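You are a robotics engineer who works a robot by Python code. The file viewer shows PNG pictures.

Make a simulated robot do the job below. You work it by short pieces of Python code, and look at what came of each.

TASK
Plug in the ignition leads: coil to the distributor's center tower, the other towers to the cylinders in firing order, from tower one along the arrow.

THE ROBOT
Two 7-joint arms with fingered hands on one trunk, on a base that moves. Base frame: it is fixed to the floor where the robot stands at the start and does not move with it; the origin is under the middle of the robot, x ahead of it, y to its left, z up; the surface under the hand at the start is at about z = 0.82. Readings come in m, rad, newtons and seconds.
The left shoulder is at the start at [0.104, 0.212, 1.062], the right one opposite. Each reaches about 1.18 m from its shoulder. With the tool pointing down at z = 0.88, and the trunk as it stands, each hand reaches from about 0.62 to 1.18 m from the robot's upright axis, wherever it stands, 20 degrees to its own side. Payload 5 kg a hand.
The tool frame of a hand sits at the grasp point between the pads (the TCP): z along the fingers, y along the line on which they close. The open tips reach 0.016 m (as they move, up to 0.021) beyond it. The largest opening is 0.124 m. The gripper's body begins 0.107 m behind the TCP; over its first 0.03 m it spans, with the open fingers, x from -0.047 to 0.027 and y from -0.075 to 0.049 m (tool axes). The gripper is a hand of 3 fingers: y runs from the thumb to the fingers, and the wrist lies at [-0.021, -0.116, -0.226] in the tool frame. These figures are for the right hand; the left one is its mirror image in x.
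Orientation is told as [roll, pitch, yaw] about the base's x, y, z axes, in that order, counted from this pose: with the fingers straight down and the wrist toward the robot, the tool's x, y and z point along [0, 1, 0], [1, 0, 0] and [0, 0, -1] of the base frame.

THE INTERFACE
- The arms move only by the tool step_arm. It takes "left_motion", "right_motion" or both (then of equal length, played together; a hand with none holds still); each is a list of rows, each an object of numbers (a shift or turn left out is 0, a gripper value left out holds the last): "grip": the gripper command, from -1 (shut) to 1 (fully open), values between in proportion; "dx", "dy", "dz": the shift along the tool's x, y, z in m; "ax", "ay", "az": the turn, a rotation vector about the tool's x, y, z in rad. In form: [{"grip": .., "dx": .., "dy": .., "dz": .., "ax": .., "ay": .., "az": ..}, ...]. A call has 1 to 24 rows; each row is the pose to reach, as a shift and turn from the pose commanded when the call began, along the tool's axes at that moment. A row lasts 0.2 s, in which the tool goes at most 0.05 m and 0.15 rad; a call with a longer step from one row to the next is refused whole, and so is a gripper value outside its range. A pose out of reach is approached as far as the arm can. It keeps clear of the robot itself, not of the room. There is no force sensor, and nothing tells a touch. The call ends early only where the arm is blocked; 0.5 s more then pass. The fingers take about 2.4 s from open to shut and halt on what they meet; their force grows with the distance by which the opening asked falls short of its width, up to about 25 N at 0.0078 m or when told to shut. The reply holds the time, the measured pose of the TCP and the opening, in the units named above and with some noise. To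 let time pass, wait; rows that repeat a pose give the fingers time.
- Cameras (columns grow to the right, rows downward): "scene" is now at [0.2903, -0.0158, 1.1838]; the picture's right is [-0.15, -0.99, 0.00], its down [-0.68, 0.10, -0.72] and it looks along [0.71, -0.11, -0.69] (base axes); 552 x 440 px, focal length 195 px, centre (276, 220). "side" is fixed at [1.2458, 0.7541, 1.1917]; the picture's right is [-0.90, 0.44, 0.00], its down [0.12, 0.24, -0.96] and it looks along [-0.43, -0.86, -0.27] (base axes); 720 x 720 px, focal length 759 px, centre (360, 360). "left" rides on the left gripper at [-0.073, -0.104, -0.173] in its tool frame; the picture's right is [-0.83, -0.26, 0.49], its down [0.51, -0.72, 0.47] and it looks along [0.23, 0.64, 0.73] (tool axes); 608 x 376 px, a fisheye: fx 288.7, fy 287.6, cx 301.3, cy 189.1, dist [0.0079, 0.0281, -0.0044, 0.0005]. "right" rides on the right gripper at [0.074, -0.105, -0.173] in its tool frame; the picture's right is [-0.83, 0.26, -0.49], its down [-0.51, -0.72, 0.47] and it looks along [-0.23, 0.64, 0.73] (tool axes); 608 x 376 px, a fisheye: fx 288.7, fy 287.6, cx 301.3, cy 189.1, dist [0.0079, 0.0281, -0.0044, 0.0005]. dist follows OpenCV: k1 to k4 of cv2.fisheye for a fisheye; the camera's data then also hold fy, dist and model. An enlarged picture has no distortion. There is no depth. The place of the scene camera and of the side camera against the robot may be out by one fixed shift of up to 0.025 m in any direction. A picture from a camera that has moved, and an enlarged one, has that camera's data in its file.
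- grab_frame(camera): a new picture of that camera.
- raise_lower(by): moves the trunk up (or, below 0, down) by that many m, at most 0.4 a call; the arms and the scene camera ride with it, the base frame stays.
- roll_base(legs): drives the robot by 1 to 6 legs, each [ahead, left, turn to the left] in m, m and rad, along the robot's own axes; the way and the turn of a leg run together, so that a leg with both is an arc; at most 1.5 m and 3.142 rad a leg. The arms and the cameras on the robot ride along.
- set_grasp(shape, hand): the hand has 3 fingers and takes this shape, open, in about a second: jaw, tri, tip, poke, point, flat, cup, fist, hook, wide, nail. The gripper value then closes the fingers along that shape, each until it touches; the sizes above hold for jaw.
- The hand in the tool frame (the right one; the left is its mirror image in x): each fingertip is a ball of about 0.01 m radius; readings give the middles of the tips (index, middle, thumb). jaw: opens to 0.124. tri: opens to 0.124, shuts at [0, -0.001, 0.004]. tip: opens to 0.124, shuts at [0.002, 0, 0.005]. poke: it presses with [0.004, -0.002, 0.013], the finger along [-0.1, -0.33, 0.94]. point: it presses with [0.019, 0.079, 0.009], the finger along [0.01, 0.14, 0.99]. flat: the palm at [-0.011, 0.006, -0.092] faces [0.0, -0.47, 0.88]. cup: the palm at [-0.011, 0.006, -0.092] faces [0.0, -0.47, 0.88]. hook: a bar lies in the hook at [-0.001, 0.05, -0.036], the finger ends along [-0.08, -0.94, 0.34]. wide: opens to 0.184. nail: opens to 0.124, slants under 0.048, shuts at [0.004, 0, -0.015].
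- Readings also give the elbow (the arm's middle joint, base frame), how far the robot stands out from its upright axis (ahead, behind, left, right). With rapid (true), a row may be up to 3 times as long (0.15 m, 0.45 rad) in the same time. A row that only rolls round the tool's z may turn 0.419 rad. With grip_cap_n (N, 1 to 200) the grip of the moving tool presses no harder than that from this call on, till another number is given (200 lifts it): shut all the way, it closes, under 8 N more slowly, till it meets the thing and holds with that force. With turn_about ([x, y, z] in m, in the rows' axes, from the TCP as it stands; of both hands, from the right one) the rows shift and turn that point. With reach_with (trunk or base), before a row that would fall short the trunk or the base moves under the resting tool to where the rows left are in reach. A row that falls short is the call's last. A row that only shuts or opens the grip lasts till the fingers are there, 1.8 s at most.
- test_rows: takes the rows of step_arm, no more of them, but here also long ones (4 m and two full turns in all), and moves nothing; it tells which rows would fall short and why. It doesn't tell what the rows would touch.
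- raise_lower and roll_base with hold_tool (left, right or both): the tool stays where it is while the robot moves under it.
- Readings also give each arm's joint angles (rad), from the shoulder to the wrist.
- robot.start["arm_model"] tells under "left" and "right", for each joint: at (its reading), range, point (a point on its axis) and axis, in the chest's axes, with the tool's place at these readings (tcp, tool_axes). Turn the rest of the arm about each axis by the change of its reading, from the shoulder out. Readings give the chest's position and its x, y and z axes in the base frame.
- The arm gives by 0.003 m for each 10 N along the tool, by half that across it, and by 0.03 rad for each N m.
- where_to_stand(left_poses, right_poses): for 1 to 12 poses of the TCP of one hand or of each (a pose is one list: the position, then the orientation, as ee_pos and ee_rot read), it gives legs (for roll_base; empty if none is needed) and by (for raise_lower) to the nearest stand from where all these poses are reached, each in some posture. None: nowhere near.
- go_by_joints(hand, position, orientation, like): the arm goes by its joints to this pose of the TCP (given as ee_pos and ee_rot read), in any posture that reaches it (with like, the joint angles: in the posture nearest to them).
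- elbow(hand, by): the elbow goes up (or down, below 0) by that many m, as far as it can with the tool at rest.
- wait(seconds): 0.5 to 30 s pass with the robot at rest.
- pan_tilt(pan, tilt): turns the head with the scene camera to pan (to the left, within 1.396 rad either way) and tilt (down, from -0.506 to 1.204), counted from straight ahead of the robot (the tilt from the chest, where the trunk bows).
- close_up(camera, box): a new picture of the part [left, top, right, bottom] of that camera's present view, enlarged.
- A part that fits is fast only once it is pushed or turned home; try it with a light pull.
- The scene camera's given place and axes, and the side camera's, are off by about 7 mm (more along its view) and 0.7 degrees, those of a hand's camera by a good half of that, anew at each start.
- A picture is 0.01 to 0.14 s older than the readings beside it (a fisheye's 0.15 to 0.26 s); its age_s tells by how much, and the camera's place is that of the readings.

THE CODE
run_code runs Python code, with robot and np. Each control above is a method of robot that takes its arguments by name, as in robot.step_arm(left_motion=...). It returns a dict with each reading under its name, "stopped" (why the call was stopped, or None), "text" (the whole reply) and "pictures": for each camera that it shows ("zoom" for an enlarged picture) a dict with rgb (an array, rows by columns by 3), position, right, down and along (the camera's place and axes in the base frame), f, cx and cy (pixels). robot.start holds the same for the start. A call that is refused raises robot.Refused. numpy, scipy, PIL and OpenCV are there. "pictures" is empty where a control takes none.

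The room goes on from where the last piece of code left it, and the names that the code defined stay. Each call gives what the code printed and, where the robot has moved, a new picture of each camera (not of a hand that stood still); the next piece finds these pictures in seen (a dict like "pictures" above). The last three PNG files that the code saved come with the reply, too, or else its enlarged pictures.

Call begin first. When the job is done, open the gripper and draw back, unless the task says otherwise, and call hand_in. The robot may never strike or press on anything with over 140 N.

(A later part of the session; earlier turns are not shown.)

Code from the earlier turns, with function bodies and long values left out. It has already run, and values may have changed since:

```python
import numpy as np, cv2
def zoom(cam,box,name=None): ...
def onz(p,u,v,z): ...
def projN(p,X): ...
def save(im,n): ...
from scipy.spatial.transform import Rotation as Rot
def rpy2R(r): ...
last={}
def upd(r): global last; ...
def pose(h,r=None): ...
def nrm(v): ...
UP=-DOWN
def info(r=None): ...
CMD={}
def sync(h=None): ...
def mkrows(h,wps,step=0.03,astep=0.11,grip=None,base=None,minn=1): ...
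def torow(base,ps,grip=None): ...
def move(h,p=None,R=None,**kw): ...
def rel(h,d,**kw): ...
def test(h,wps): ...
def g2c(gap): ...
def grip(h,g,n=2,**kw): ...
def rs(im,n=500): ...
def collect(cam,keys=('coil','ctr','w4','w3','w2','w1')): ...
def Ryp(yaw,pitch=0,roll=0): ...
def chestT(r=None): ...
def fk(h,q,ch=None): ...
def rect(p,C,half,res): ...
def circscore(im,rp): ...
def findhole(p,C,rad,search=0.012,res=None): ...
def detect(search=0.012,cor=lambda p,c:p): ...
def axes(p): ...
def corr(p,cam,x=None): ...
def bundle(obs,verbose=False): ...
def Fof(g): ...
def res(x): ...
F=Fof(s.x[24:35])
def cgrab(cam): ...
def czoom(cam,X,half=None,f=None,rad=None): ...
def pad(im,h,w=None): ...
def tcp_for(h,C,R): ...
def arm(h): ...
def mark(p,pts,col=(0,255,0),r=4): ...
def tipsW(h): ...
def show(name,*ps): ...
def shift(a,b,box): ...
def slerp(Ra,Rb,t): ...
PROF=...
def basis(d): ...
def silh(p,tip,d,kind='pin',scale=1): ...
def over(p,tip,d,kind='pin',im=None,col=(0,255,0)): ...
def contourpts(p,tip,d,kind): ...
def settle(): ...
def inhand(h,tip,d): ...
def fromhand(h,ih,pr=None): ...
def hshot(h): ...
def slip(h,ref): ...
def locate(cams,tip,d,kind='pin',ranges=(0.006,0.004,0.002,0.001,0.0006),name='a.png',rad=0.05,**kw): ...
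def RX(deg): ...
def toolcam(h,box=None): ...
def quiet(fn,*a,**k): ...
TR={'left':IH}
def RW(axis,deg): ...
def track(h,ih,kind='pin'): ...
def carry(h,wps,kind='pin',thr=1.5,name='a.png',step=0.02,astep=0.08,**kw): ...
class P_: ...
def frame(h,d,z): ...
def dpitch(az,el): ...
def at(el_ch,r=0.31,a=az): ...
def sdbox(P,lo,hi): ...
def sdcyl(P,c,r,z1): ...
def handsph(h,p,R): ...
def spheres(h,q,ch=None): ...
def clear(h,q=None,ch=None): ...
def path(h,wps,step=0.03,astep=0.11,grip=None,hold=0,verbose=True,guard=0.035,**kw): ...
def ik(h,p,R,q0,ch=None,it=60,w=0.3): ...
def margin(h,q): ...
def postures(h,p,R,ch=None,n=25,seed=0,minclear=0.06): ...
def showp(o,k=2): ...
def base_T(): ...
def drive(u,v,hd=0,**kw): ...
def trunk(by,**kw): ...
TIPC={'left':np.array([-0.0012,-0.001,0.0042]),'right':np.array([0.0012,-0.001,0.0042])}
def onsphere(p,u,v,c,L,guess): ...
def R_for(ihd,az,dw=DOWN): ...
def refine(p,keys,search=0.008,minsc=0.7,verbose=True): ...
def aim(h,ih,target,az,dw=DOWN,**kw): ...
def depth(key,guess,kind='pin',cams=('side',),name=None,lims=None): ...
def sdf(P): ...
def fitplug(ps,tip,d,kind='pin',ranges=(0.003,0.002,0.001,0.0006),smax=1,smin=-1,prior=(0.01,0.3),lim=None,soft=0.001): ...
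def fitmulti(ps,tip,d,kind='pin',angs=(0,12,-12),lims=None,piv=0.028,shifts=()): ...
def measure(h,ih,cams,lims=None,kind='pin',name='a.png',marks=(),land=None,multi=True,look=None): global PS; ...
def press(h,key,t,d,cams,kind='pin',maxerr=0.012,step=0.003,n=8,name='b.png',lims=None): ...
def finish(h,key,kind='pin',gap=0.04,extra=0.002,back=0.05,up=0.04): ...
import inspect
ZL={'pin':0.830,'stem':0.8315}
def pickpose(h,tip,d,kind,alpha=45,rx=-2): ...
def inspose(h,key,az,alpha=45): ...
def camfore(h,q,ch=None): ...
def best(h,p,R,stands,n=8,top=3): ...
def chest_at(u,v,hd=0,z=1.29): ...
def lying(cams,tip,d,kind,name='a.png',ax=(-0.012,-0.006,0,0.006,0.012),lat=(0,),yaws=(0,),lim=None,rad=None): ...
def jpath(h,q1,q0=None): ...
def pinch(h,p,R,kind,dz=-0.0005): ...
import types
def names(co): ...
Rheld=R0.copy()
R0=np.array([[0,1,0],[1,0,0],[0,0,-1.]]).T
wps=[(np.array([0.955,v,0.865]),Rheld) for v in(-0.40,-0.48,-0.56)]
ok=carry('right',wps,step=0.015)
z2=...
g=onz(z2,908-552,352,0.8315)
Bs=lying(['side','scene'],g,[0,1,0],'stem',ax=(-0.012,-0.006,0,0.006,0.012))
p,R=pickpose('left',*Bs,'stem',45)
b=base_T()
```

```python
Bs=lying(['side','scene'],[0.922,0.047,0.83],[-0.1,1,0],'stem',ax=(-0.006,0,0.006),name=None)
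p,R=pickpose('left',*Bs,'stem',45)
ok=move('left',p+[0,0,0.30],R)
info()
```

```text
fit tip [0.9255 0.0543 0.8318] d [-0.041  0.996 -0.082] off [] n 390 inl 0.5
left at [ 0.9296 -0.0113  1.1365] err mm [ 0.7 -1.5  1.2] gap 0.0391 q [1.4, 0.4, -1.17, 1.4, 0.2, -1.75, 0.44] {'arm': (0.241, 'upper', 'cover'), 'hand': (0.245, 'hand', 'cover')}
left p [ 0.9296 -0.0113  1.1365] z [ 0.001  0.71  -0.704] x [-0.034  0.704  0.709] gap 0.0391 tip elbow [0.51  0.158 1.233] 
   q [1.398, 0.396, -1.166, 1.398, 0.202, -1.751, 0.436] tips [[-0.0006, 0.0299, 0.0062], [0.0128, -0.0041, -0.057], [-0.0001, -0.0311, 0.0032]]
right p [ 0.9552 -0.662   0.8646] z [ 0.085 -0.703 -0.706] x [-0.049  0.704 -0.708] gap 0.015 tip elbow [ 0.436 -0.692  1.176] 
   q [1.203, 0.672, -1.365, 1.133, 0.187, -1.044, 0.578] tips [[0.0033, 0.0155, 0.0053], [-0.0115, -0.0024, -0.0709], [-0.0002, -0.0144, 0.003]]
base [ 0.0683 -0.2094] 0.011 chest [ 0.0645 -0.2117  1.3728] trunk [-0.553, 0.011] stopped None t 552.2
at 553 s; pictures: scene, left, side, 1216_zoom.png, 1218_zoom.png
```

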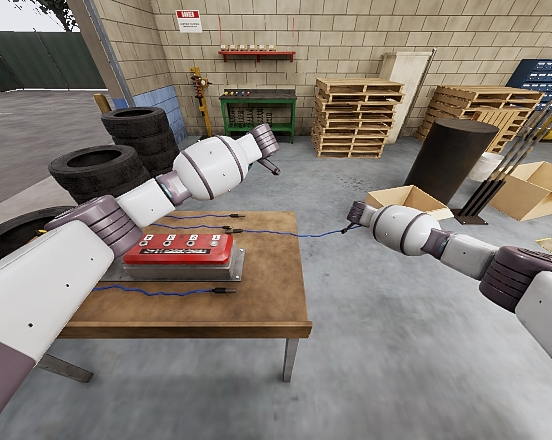

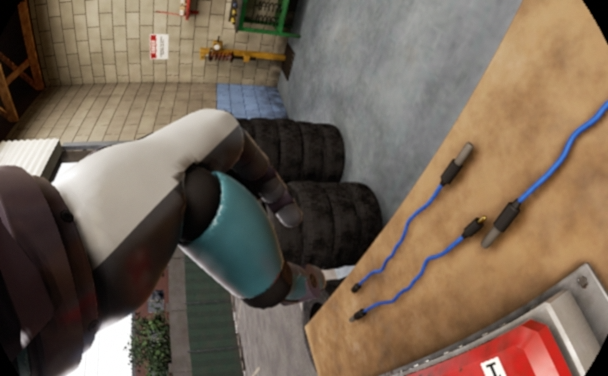

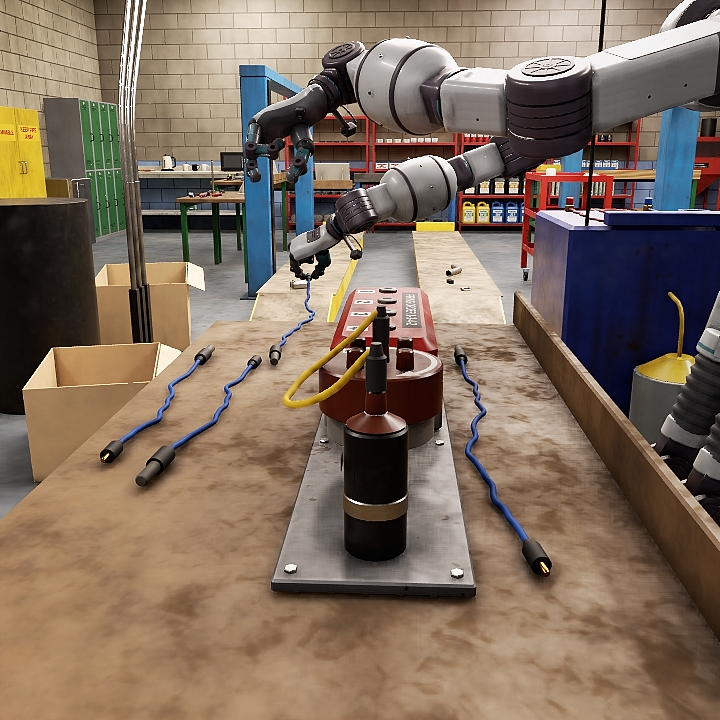

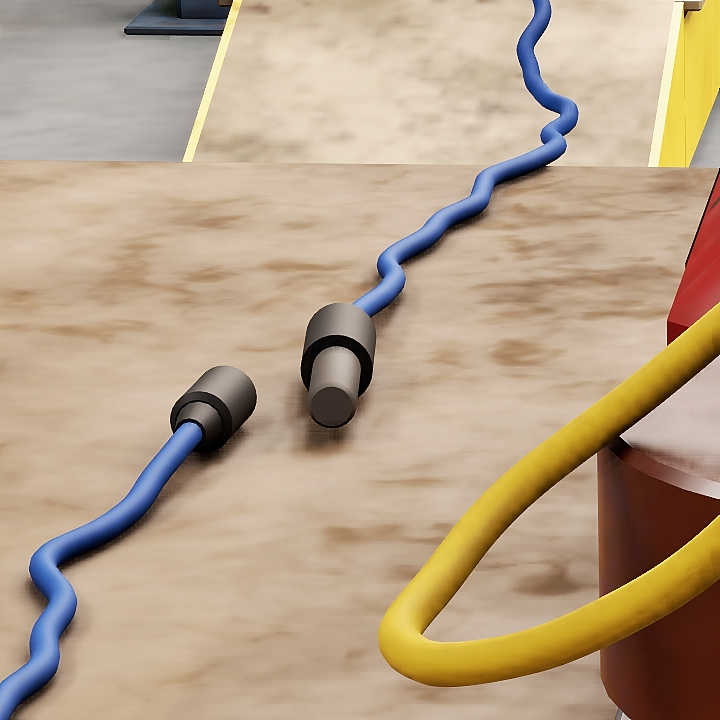

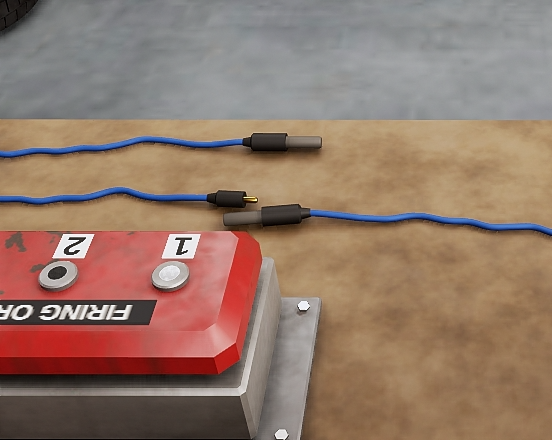

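```python
rel('right',[-0.01,-0.03,0],step=0.006); upd(robot.wait(seconds=2))
grip('left',g2c(0.036),grip_cap_n=12)
move('left',p+[0,-0.025,0.12],R,step=0.02); settle()
Bs=lying(['side','left'],[0.93,0.03,0.83],[-0.1,1,0],'stem',ax=(-0.006,0,0.006),lat=(-0.008,0,0.008))
info()
```

```text
right at [ 0.9443 -0.692   0.8651] err mm [-0.4 -1.3  0.8] gap 0.0151 q [1.19, 0.72, -1.35, 1.15, 0.19, -1.02, 0.57] {'arm': (0.27, 'fore', 'table'), 'hand': (0.183, 'cam', 'table')}
gap 0.0375 tips [[-0.002, 0.0263, 0.006], [0.0125, -0.0047, -0.057], [-0.0004, -0.0278, 0.0035]] None
left at [ 0.9291 -0.0361  0.956 ] err mm [ 0.1 -1.3  0.7] gap 0.0369 q [1.23, 0.32, -1.24, 1.24, 0.08, -1.58, 0.6] {'arm': (0.108, 'fore', 'cover'), 'hand': (0.096, 'hand', 'cover')}
fit tip [0.9152 0.0387 0.8339] d [-0.131  0.991  0.028] off [3.  2.9] n 114 inl 0.92
left p [ 0.929  -0.0361  0.9561] z [ 0.004  0.707 -0.707] x [-0.033  0.707  0.707] gap 0.0369 tip elbow [0.492 0.12  1.154] 
   q [1.227, 0.319, -1.244, 1.237, 0.079, -1.581, 0.595] tips [[-0.0008, 0.028, 0.0049], [0.0125, -0.0047, -0.057], [0.0003, -0.0289, 0.0034]]
right p [ 0.9445 -0.6916  0.8652] z [ 0.085 -0.703 -0.706] x [-0.049  0.704 -0.708] gap 0.0151 tip elbow [ 0.42  -0.708  1.175] 
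   q [1.189, 0.719, -1.353, 1.152, 0.19, -1.016, 0.569] tips [[0.0033, 0.0155, 0.0053], [-0.0115, -0.0024, -0.0709], [-0.0002, -0.0148, 0.0033]]
base [ 0.0683 -0.2093] 0.011 chest [ 0.0646 -0.2113  1.3734] trunk [-0.553, 0.011] stopped None t 562.0
at 562 s; pictures: scene, right, left, side, a.png
```

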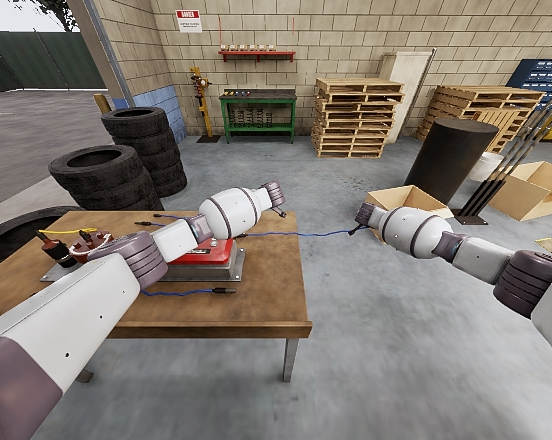

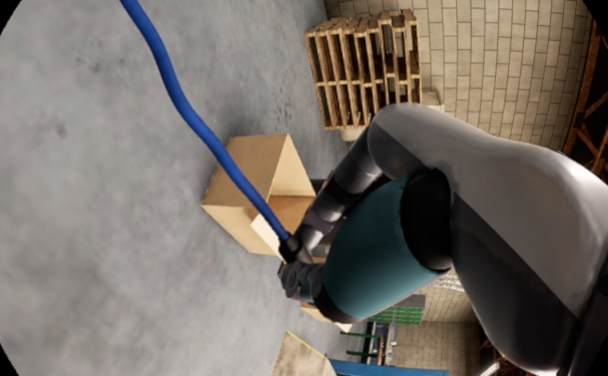

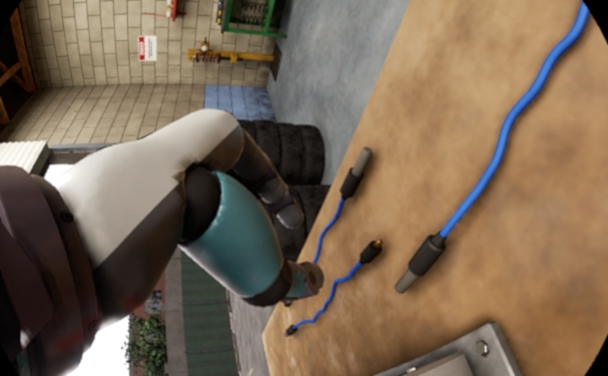

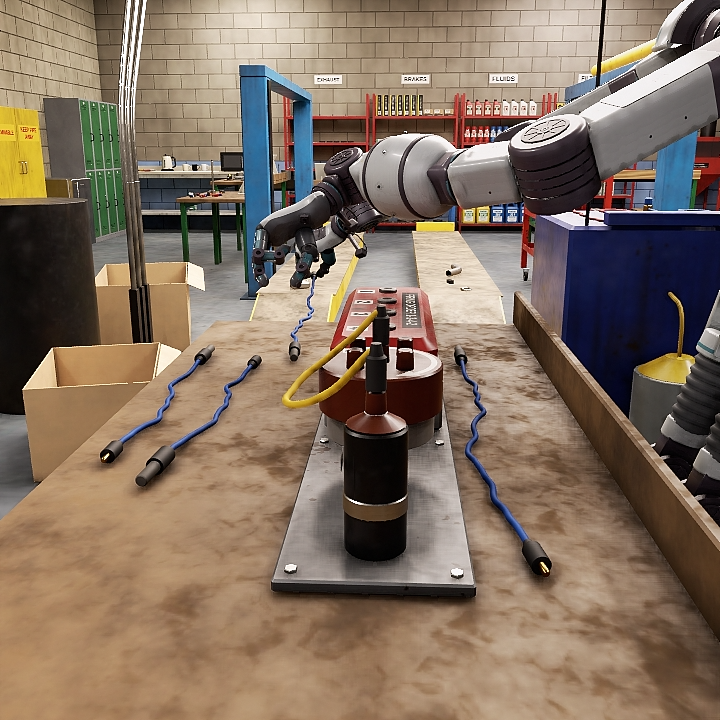

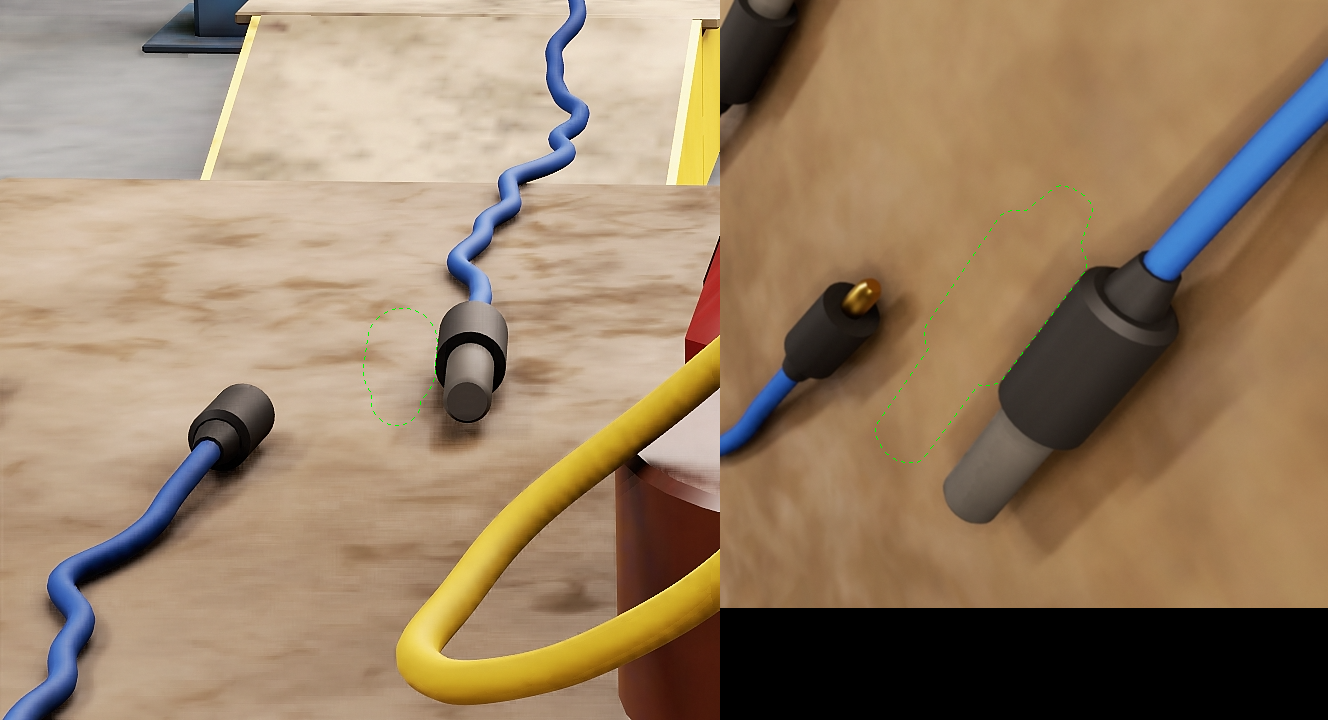

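```python
def coarse(ps,tip,d,kind,r=0.035,yr=25):
    d=nrm([d[0],d[1],0]); s0,s1,rb=(0.014,0.042,0.009) if kind=='pin' else (0.040,0.078,0.0105); L=PROF[kind][-1][0]
    c0=np.array([tip[0],tip[1],ZL[kind]])-d*(s0+s1)/2; g=np.arange(-r,r+1e-6,0.002); best=None
    G=np.stack(np.meshgrid(g,g,[0],indexing='ij'),-1).reshape(-1,3)+c0
    ims=[cv2.GaussianBlur(np.sqrt(p['rgb'].astype(np.float32)),(0,0),1.5) for p in ps]
    for y in np.arange(-yr,yr+1,5):
        dd=RW(UP,y)@d; sc=np.zeros(len(G))
        for p,im in zip(ps,ims):
            cp=contourpts(p,c0+dd*(s0+s1)/2,dd,kind)[::3]
            if not cp: continue
            off=np.array([dd*((s0+s1)/2-s)+n*rr for s,rr,n,gd in cp]); gd=np.array([c[3] for c in cp]); k=0.0015*p['f']/np.linalg.norm(c0-p['position'])+1
            uv=projN(p,G[:,None]+off[None])-0.5; H,W=im.shape[:2]
            f=lambda xy: im[np.clip(xy[...,1].round().astype(int),0,H-1),np.clip(xy[...,0].round().astype(int),0,W-1)][...,0]
            sc+=np.clip(f(uv+k*gd)-f(uv-k*gd),-3,3).mean(1)
        i=sc.argmax()
        if best is None or sc[i]>best[0]: best=(sc[i],G[i]+dd*(s0+s1)/2,dd)
    return best[1],best[2]
def lying(cams,tip,d,kind,name='a.png',r=0.03,yr=20,lim=None,rad=None):
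    L=PROF[kind][-1][0]; d=nrm([d[0],d[1],0]); tip=np.array([tip[0],tip[1],ZL[kind]])
    ps=[czoom(c,tip-d*L/2,rad=rad or (0.05 if kind=='pin' else 0.065)) for c in cams]
    if r: tip,d=coarse(ps,tip,d,kind,r,yr)
    t,dd=fitplug(ps,tip,d,kind,ranges=(0.003,0.002,0.001,0.0006),lim=lim,prior=(0.01,0.1))
    if name: show(name,*[over(p,t,dd,kind) for p in ps])
    return t,dd
Bs=lying(['side','left'],[0.905,0.03,0.83],[-0.1,1,0],'stem',name='b.png')
p,R=pickpose('left',*Bs,'stem',45)
move('left',p+[0,0,0.035],R,step=0.015); settle()
Bs=lying(['side','left'],*Bs,'stem',r=0.012,yr=5); print(tipsW('left'))
```

```text
fit tip [0.8961 0.0299 0.8323] d [-0.115  0.993  0.002] off [-0.3  1.9] n 382 inl 0.94
left at [ 0.9057 -0.033   0.87  ] err mm [ 1.4  0.8 -0.3] gap 0.0369 q [1.15, 0.28, -1.28, 1.15, 0.04, -1.56, 0.72] {'arm': (0.047, 'fore', 'cover'), 'hand': (0.058, 'hand', 'cover')}
fit tip [0.8962 0.0284 0.8319] d [-0.114  0.993  0.002] off [-0.8  1.6] n 341 inl 0.96
[array([ 0.9334, -0.0273,  0.8664]), array([ 0.9029, -0.0647,  0.9188]), array([ 0.8768, -0.033 ,  0.8669])]
at 566 s; pictures: scene, left, side, b.png, a.png
```

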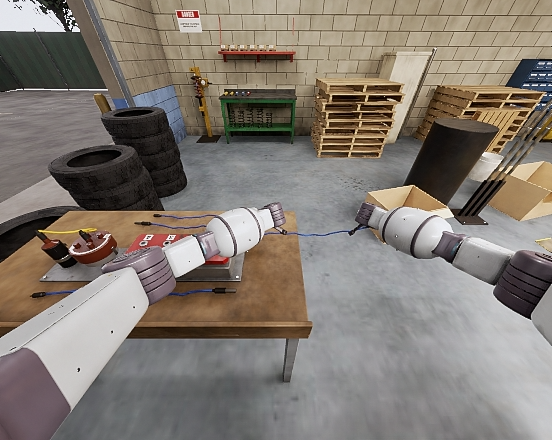

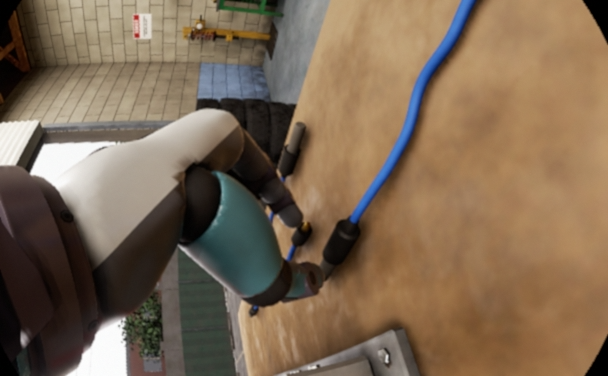

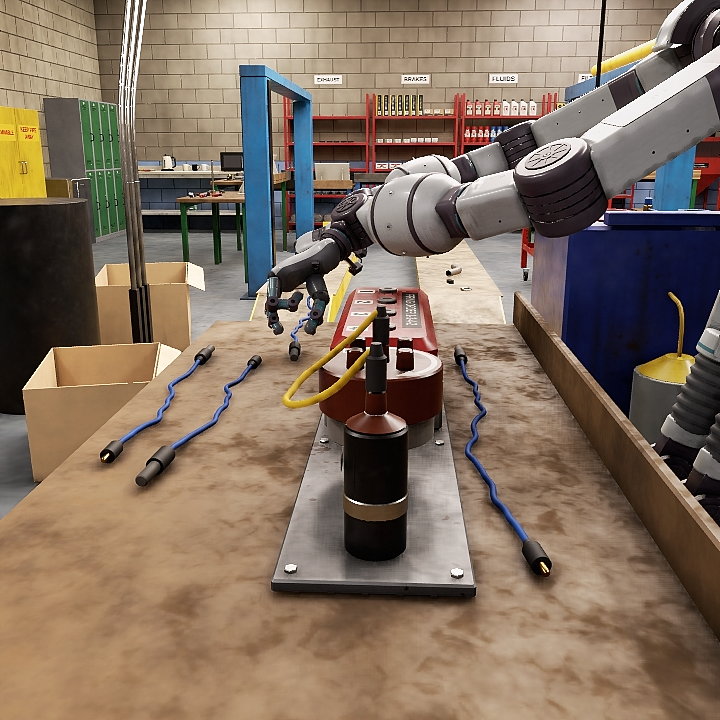

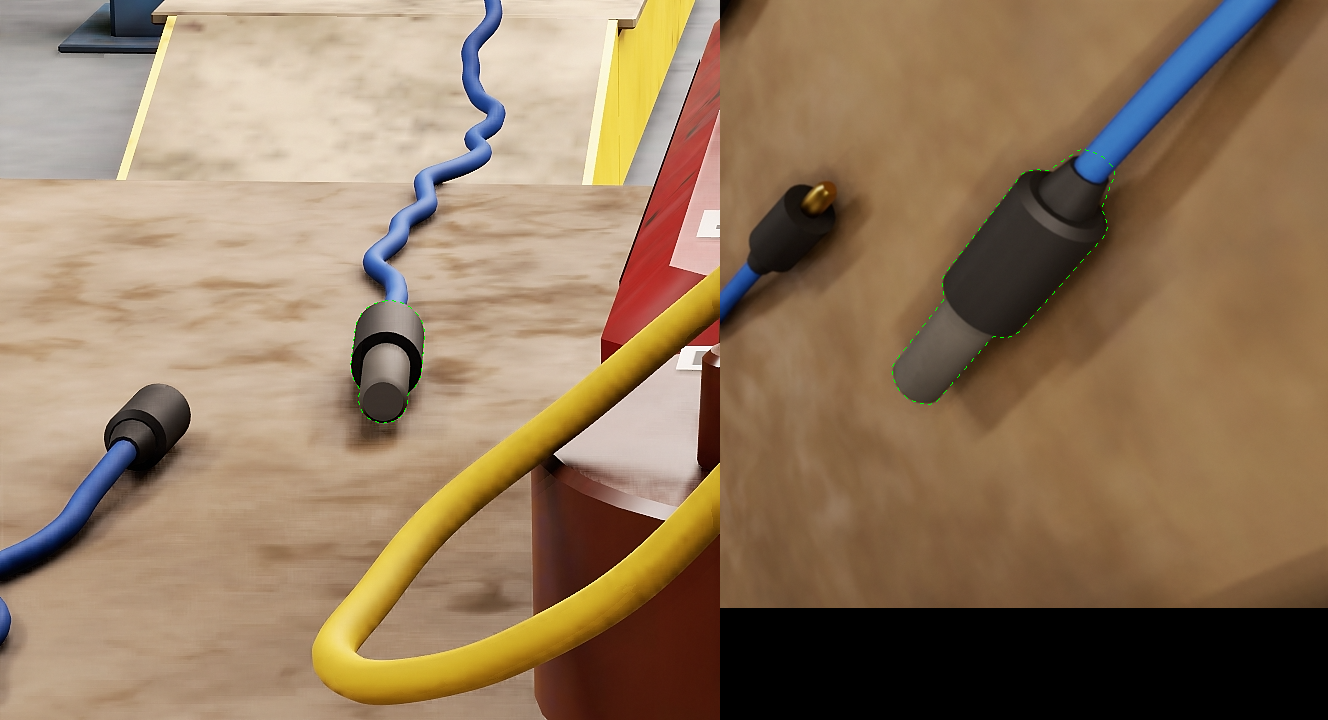

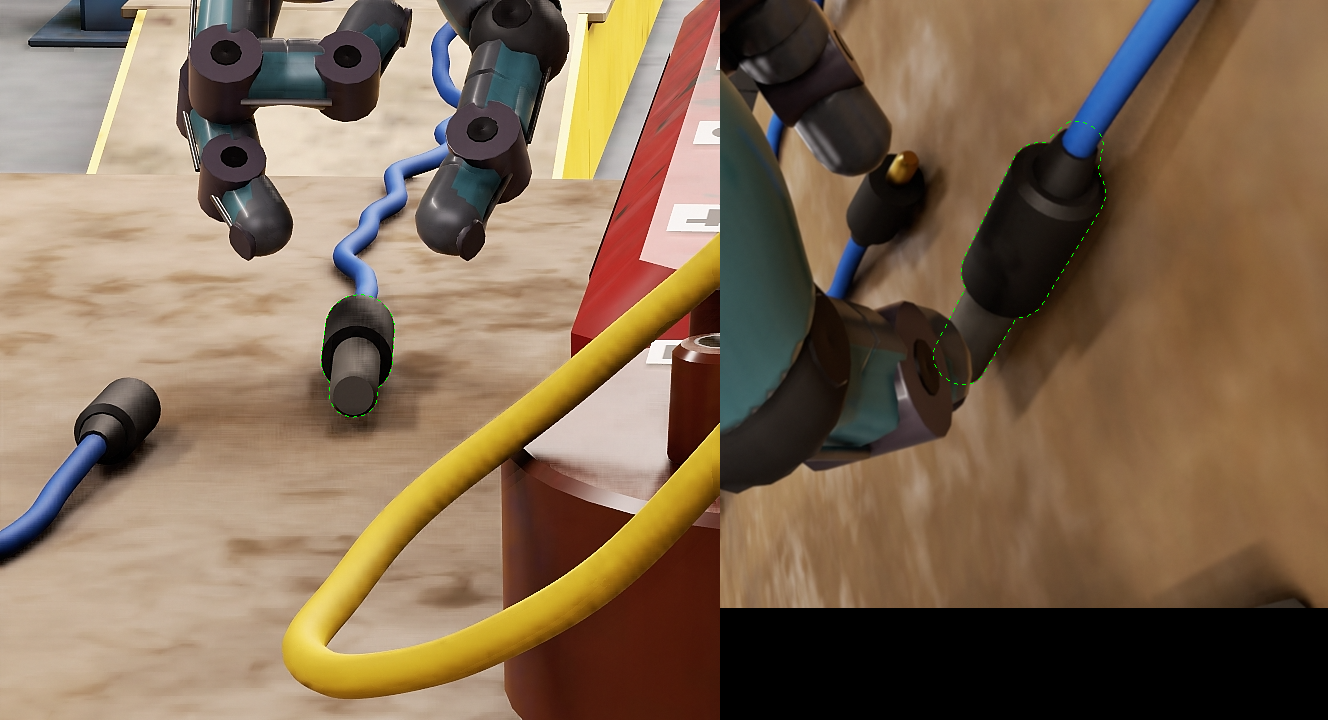

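```python
upd(robot.elbow(hand='left',by=0.08)); print(clear('left'))
p,R=pickpose('left',*Bs,'stem',45)
pinch('left',p,R,'stem',dz=-0.001)
ih=inhand('left',*Bs)
rel('right',[-0.02,0.04,0.02],step=0.01)
rel('left',[0,0,0.025],step=0.006); settle()
t,d=measure('left',ih,['side','left'],lims=[None,(0.055,1)],kind='stem')
ih=inhand('left',t,d); TR['left']=ih; print(ih, 'alpha',np.degrees(np.arcsin(ih[1][2])))
print('grasp centre vs TIPC',((ih[0]-ih[1]*0.062-TIPC['left'])*1000).round(1))
```

```text
{'arm': (0.077, 'fore', 'cover'), 'hand': (0.058, 'hand', 'cover')}
gap 0.0288 tips [[-0.0013, 0.0227, 0.005], [0.0132, -0.0038, -0.0559], [0.0004, -0.0246, 0.0026]] None
left at [ 0.905  -0.0354  0.8351] err mm [ 0.6 -0.2  0.8] gap 0.0282 q [1.34, 0.27, -1.72, 1.08, 0.36, -1.47, 0.96] {'arm': (0.052, 'fore', 'cover'), 'hand': (0.03, 'hand', 'table')}
gap 0.0171 tips [[-0.0021, 0.0168, 0.0056], [0.0134, -0.0052, -0.0586], [0.0001, -0.0194, 0.0031]] None
tip dist 0.0356 err [ 0.8 -0.5  1.2]
right at [ 0.9252 -0.6517  0.8837] err mm [ 0.5 -1.1 -0.6] gap 0.0153 q [1.19, 0.74, -1.36, 1.29, 0.18, -1.13, 0.6] {'arm': (0.26, 'fore', 'table'), 'hand': (0.164, 'cam', 'table')}
left at [ 0.9049 -0.0361  0.8604] err mm [ 0.4 -0.9  1.1] gap 0.0168 q [1.36, 0.29, -1.7, 1.13, 0.36, -1.5, 0.95] {'arm': (0.069, 'fore', 'cover'), 'hand': (0.055, 'hand', 'table')}
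multi fit tip [0.8973 0.0287 0.8544] d [-0.108  0.994 -0.024] off [0.7 0.9] n 241 inl 0.83
(array([ 0.042 , -0.0015,  0.0489]), array([ 0.6901, -0.0184,  0.7235])) alpha 46.34587032485672
grasp centre vs TIPC [ 0.4  0.6 -0.1]
at 579 s; pictures: scene, right, left, side, a.png
```

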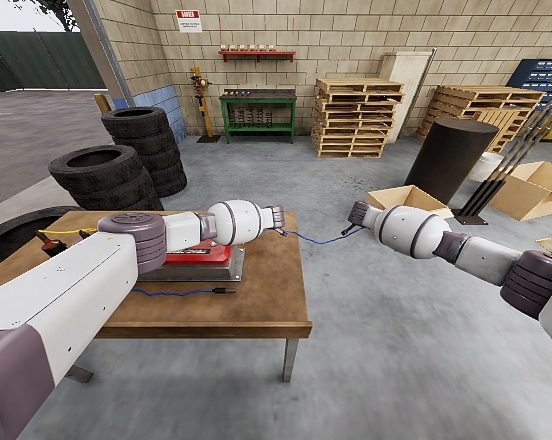

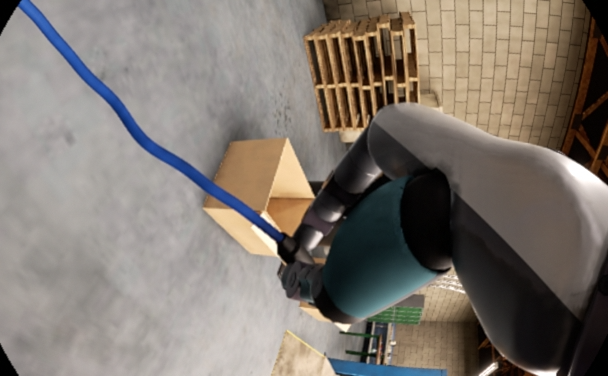

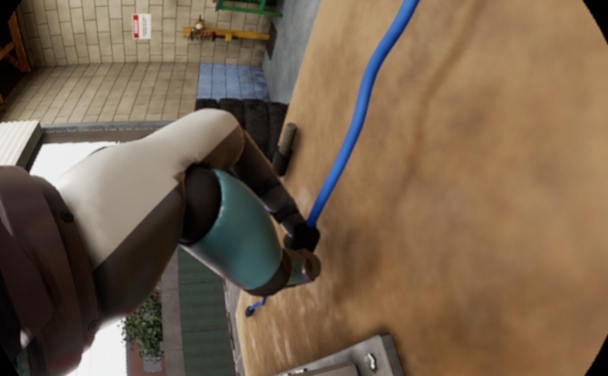

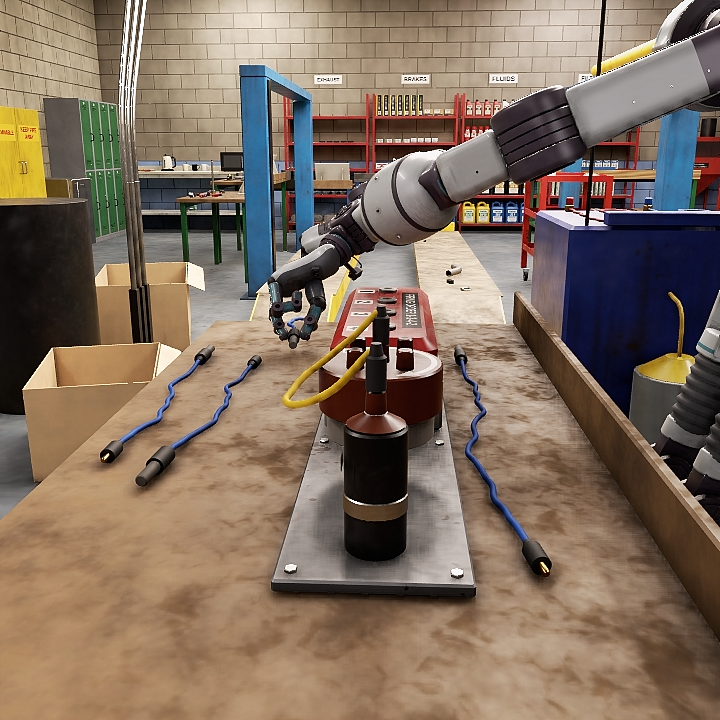

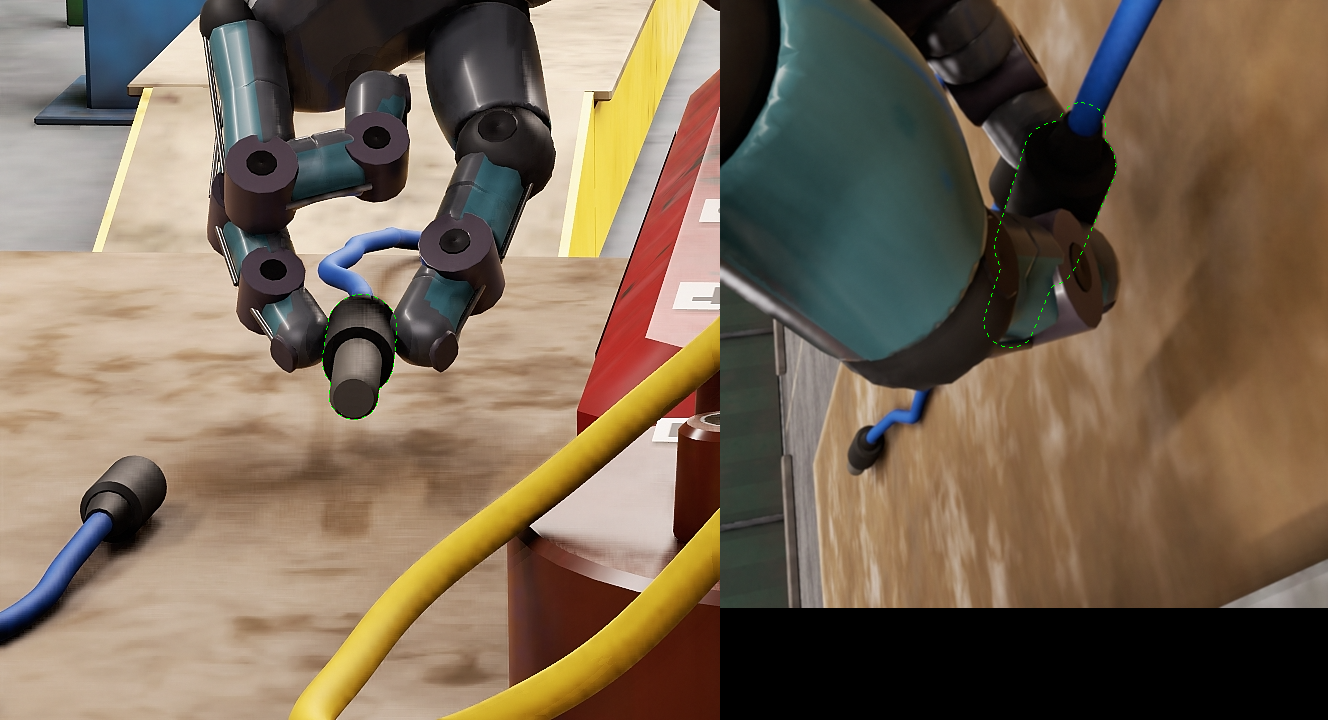

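```python
KIND={'left':'stem','right':'pin'}
def tailof(h,pr=None):
    t,d=fromhand(h,TR[h],pr); return t-d*PROF[KIND[h]][-1][0]
def both(tl,tr,step=0.02,astep=0.07):
    T_={'left':tl or CMD['left'],'right':tr or CMD['right']}
    n=max(len(mkrows(h,[T_[h]],step,astep)) for h in T_); P_={h:mkrows(h,[T_[h]],step,astep,minn=n) for h in T_}
    for i in range(0,n,6):
        r=upd(robot.step_arm(**{h+'_motion':[torow(CMD[h],ps,None) for ps in P_[h][i:i+6]] for h in T_}))
        for h in T_: CMD[h]=P_[h][i:i+6][-1]
        err=lambda: [(np.linalg.norm(pose(h)[0]-CMD[h][0]),Rot.from_matrix(pose(h)[1]@CMD[h][1].T).magnitude()) for h in T_]
        if not r['stopped'] and any(a>0.012 or b>0.05 for a,b in err()): settle()
        if r['stopped'] or any(a>0.012 or b>0.06 for a,b in err()): print('!!',r['stopped'],err(),r['text'].split('time:')[0][:300]); sync(); return False
        if min(clear(h)['arm'][0] for h in T_)<0.025: print('!! guard',[clear(h) for h in T_]); return False
    return True
def carry2(wl,wr,thr=2.0,name='a.png',**kw):
    u0={};ims={h:[] for h in KIND}; good_=True
    for h in KIND: TR[h],u0[h],im=track(h,TR[h],KIND[h]); ims[h].append(rs(im,300))
    for a,b in zip(wl,wr):
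        ok=both(a,b,**kw); settle(); s='sep %.3f'%np.linalg.norm(tailof('left')-tailof('right'))
        for h in KIND:
            TR[h],u,im=track(h,TR[h],KIND[h]); ims[h].append(rs(im,300)); T_=np.array(last[h+'_fingertips']); td=np.linalg.norm(T_[0]-T_[2])
            s+=' | %s %s tail %s td %.4f clr %s'%(h[0],CMD[h][0].round(3),(u-u0[h]).round(1),td,[c[0] for c in clear(h).values()])
            if np.linalg.norm(u-u0[h])>thr or td<0.027: ok=False
        print(s)
        if not ok: print('STOP'); good_=False; break
    save(np.vstack([np.hstack(ims[h][-6:]) for h in KIND]),name); return good_
def upright(h,tip,az):
    R=R_for(TR[h][1],az); return np.array(tip)-R@TR[h][0],R
def blend(a,b,s,sr=None,add=(0,0,0)): return a[0]+(b[0]-a[0])*s+np.array(add),a[1]@Rot.from_rotvec(Rot.from_matrix(a[1].T@b[1]).as_rotvec()*(s if sr is None else sr)).as_matrix()
eL=upright('left',F['w1']+[0,0,0.03],-55); eR=upright('right',[0.80,-0.43,1.07],65)
aL,aR=CMD['left'],CMD['right']
wl=[blend(aL,eL,0,0.05,(0,0,0.08)),blend(aL,eL,0.1,0.25,(0,0,0.15)),blend(aL,eL,0.3,0.5,(0,0,0.15)),blend(aL,eL,0.6,0.75,(0,0,0.09)),blend(aL,eL,1,1,(0,0,0.01))]
wr=[blend(aR,eR,0.15,0.05,(0,0,0.05)),blend(aR,eR,0.35,0.25,(0,0,0.09)),blend(aR,eR,0.6,0.5,(0,0,0.08)),blend(aR,eR,0.8,0.75,(0,0,0.04)),eR]
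for a,b in zip(wl,wr): print(a[0].round(3),fromhand('left',TR['left'],a)[0].round(3),b[0].round(3),np.linalg.norm(tailof('left',a)-tailof('right',b)).round(3))
print(test('left',wl)); print(test('right',wr))
```

```text
[ 0.904 -0.035  0.939] [0.896 0.028 0.93 ] [ 0.906 -0.619  0.967] 0.533
[ 0.887 -0.027  1.029] [0.877 0.029 1.   ] [ 0.88  -0.576  1.05 ] 0.499
[ 0.853 -0.012  1.067] [0.843 0.03  1.019] [ 0.848 -0.522  1.094] 0.469
[0.802 0.011 1.064] [0.796 0.032 1.004] [ 0.823 -0.48   1.098] 0.464
[0.733 0.042 1.061] [0.735 0.039 0.997] [ 0.798 -0.437  1.101] 0.475
every row is in reach
left fingertips at the last pose, as now bent (base frame): [[0.676, -0.329, 1.06], [0.65, -0.269, 1.104], [0.64, -0.33, 1.06]]
every row is in reach
right fingertips at the last pose, as now bent (base frame): [[0.493, -0.782, 1.101], [0.43, -0.807, 1.143], [0.472, -0.759, 1.1]]
at 579 s; pictures: scene, side
```

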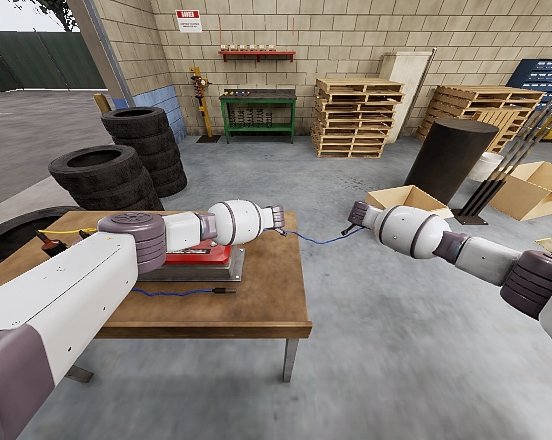

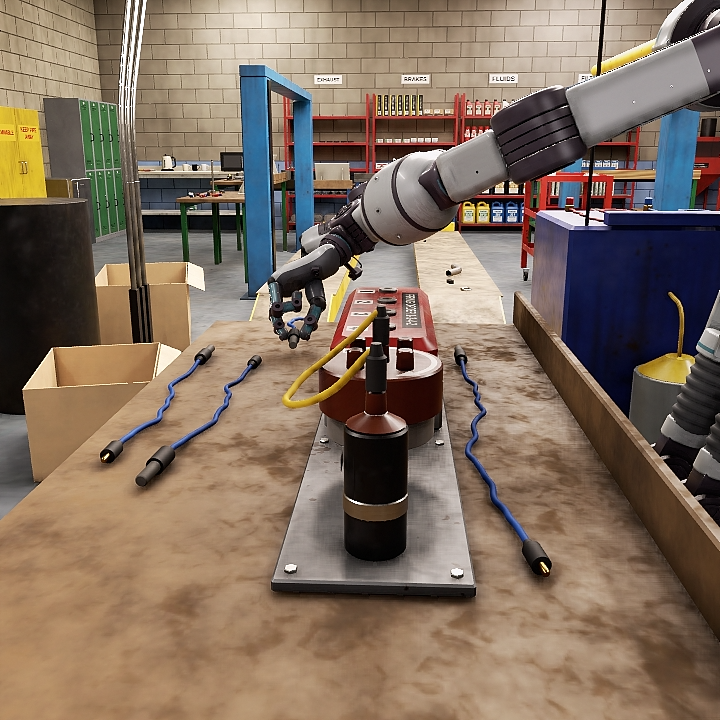

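```python
ok=carry2(wl,wr); info()
```

```text
sep 0.533 | l [ 0.904 -0.035  0.939] tail [0.3 0.3] td 0.0371 clr [0.134, 0.076] | r [ 0.906 -0.619  0.967] tail [-0.6  0.5] td 0.0298 clr [0.312, 0.225]
sep 0.498 | l [ 0.887 -0.027  1.029] tail [-0.   0.3] td 0.0363 clr [0.214, 0.143] | r [ 0.88  -0.576  1.05 ] tail [-0.6  0.6] td 0.0299 clr [0.368, 0.331]
sep 0.467 | l [ 0.853 -0.012  1.067] tail [ 0.2 -0.3] td 0.0359 clr [0.244, 0.174] | r [ 0.848 -0.522  1.094] tail [-0.9  0.9] td 0.0152 clr [0.396, 0.36]
STOP
left p [ 0.8526 -0.0125  1.0696] z [ 0.115  0.051 -0.992] x [-0.339  0.941  0.009] gap 0.0169 tip elbow [0.433 0.304 1.257] 
   q [1.4, 0.745, -1.316, 1.772, 0.586, -1.457, 1.337] tips [[-0.0019, 0.0172, 0.0052], [0.0117, -0.0025, -0.0713], [-0.0003, -0.0186, 0.0034]]
right p [ 0.8487 -0.5229  1.0962] z [ 0.124 -0.015 -0.992] x [0.17  0.985 0.006] gap 0.0 tip elbow [ 0.359 -0.794  1.235] 
   q [1.21, 0.951, -1.005, 1.799, 0.693, -1.281, 0.958] tips [[0.0039, 0.0045, 0.0047], [-0.0127, -0.0057, -0.0563], [0.0003, -0.0102, 0.0038]]
base [ 0.0683 -0.2093] 0.011 chest [ 0.0644 -0.212   1.3737] trunk [-0.553, 0.011] stopped None t 592.9
at 595 s; pictures: scene, right, left, side, a.png
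```

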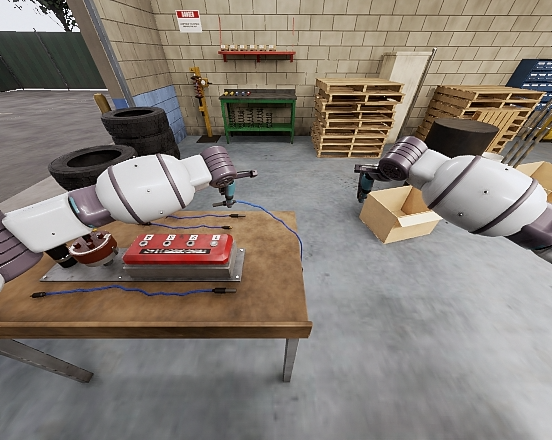

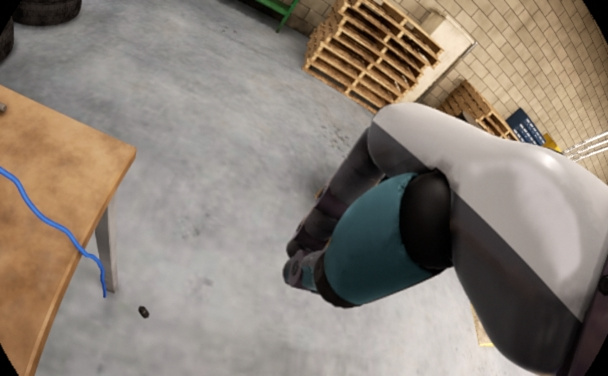

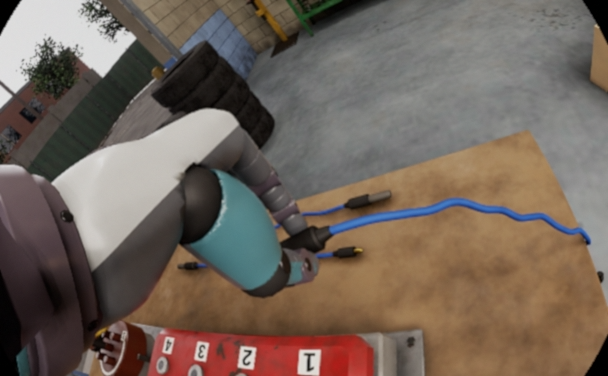

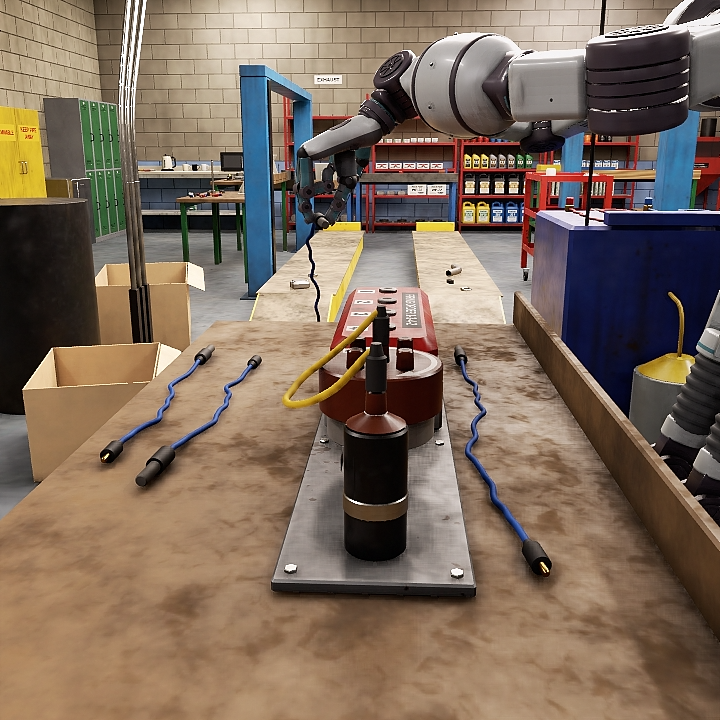

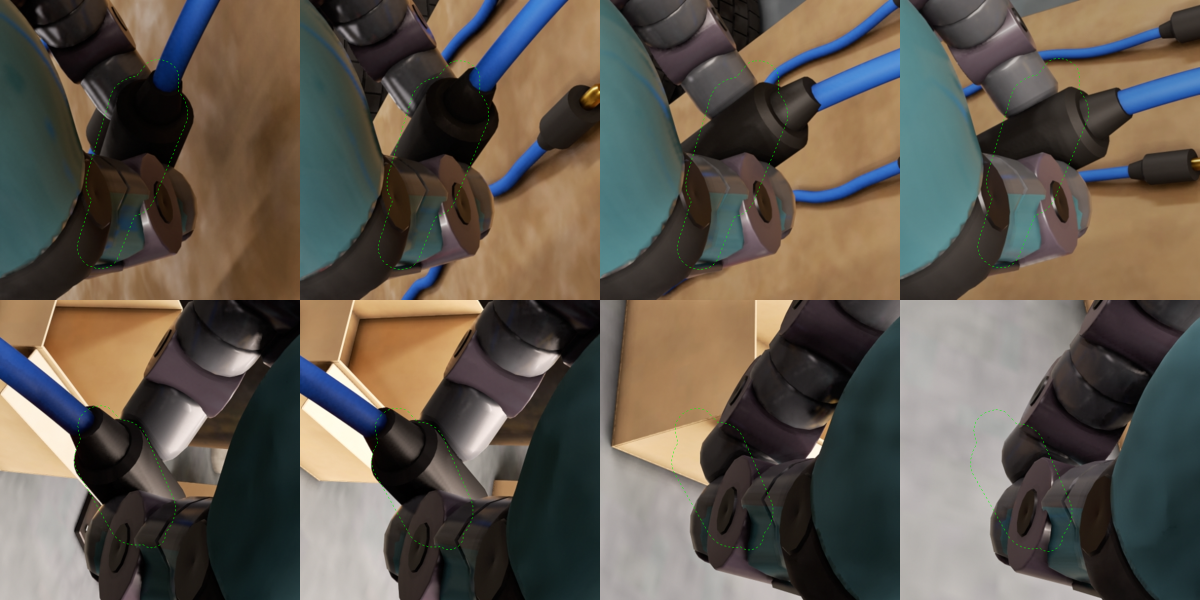

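```python
z=zoom('right',[60,240,190,350]) if False else robot.close_up(camera='right',box=[60,235,190,350])['pictures']['zoom']
z2=robot.close_up(camera='left',box=[520,200,608,310])['pictures']['zoom']
z3=robot.close_up(camera='scene',box=[220,180,360,320])['pictures']['zoom']
show('a.png',z['rgb'],z2['rgb'],z3['rgb'])
```

```text
at 600 s; pictures: a.png
```

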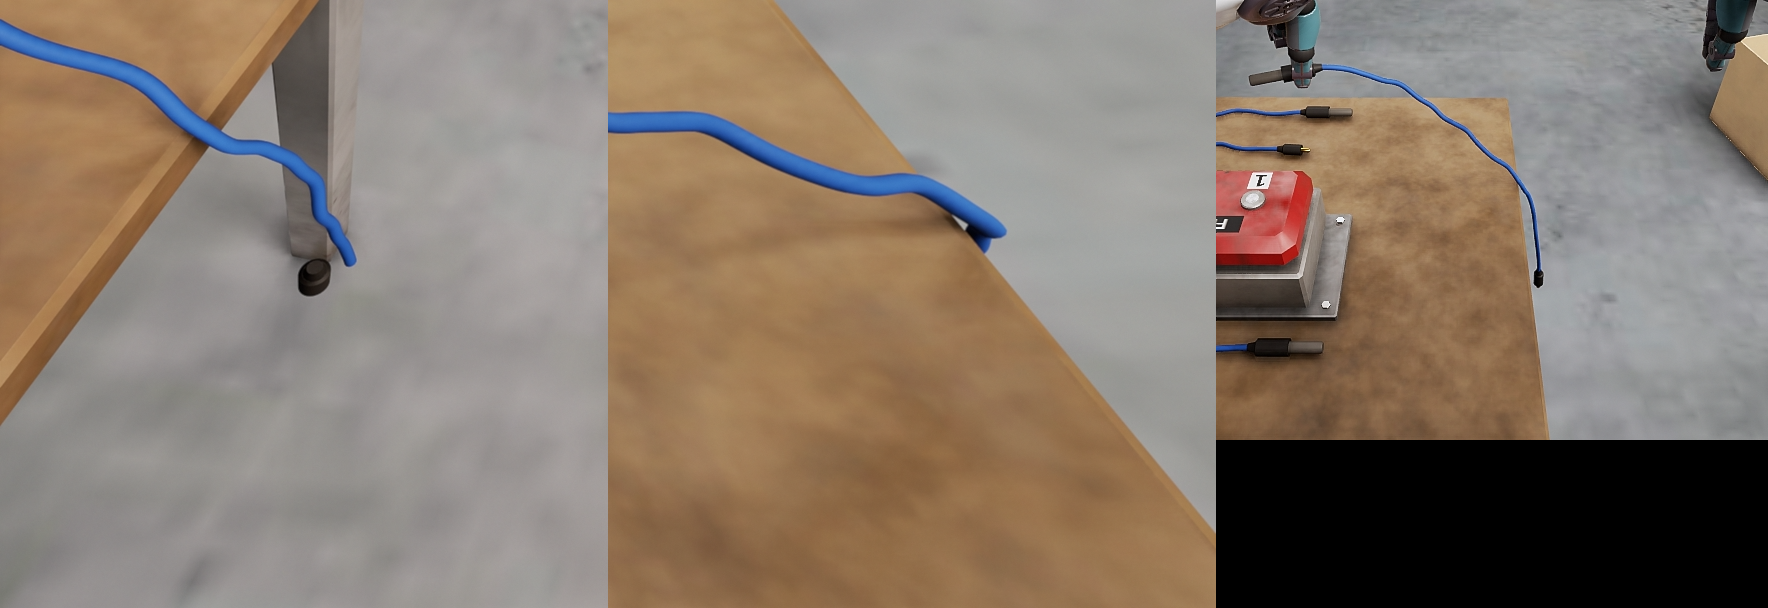

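```python
upd(robot.wait(seconds=8))
z=robot.close_up(camera='right',box=[60,235,190,350])['pictures']['zoom']
z3=robot.close_up(camera='scene',box=[260,220,340,300])['pictures']['zoom']
z4=czoom('side',CMD['left'][0],rad=0.07)
show('a.png',z['rgb'],z3['rgb'],z4)
print(last['left_fingertips'])
```

```text
[[-0.0019, 0.0172, 0.0052], [0.0117, -0.0025, -0.0713], [-0.0003, -0.0186, 0.0034]]
at 613 s; pictures: scene, left, side, a.png
```

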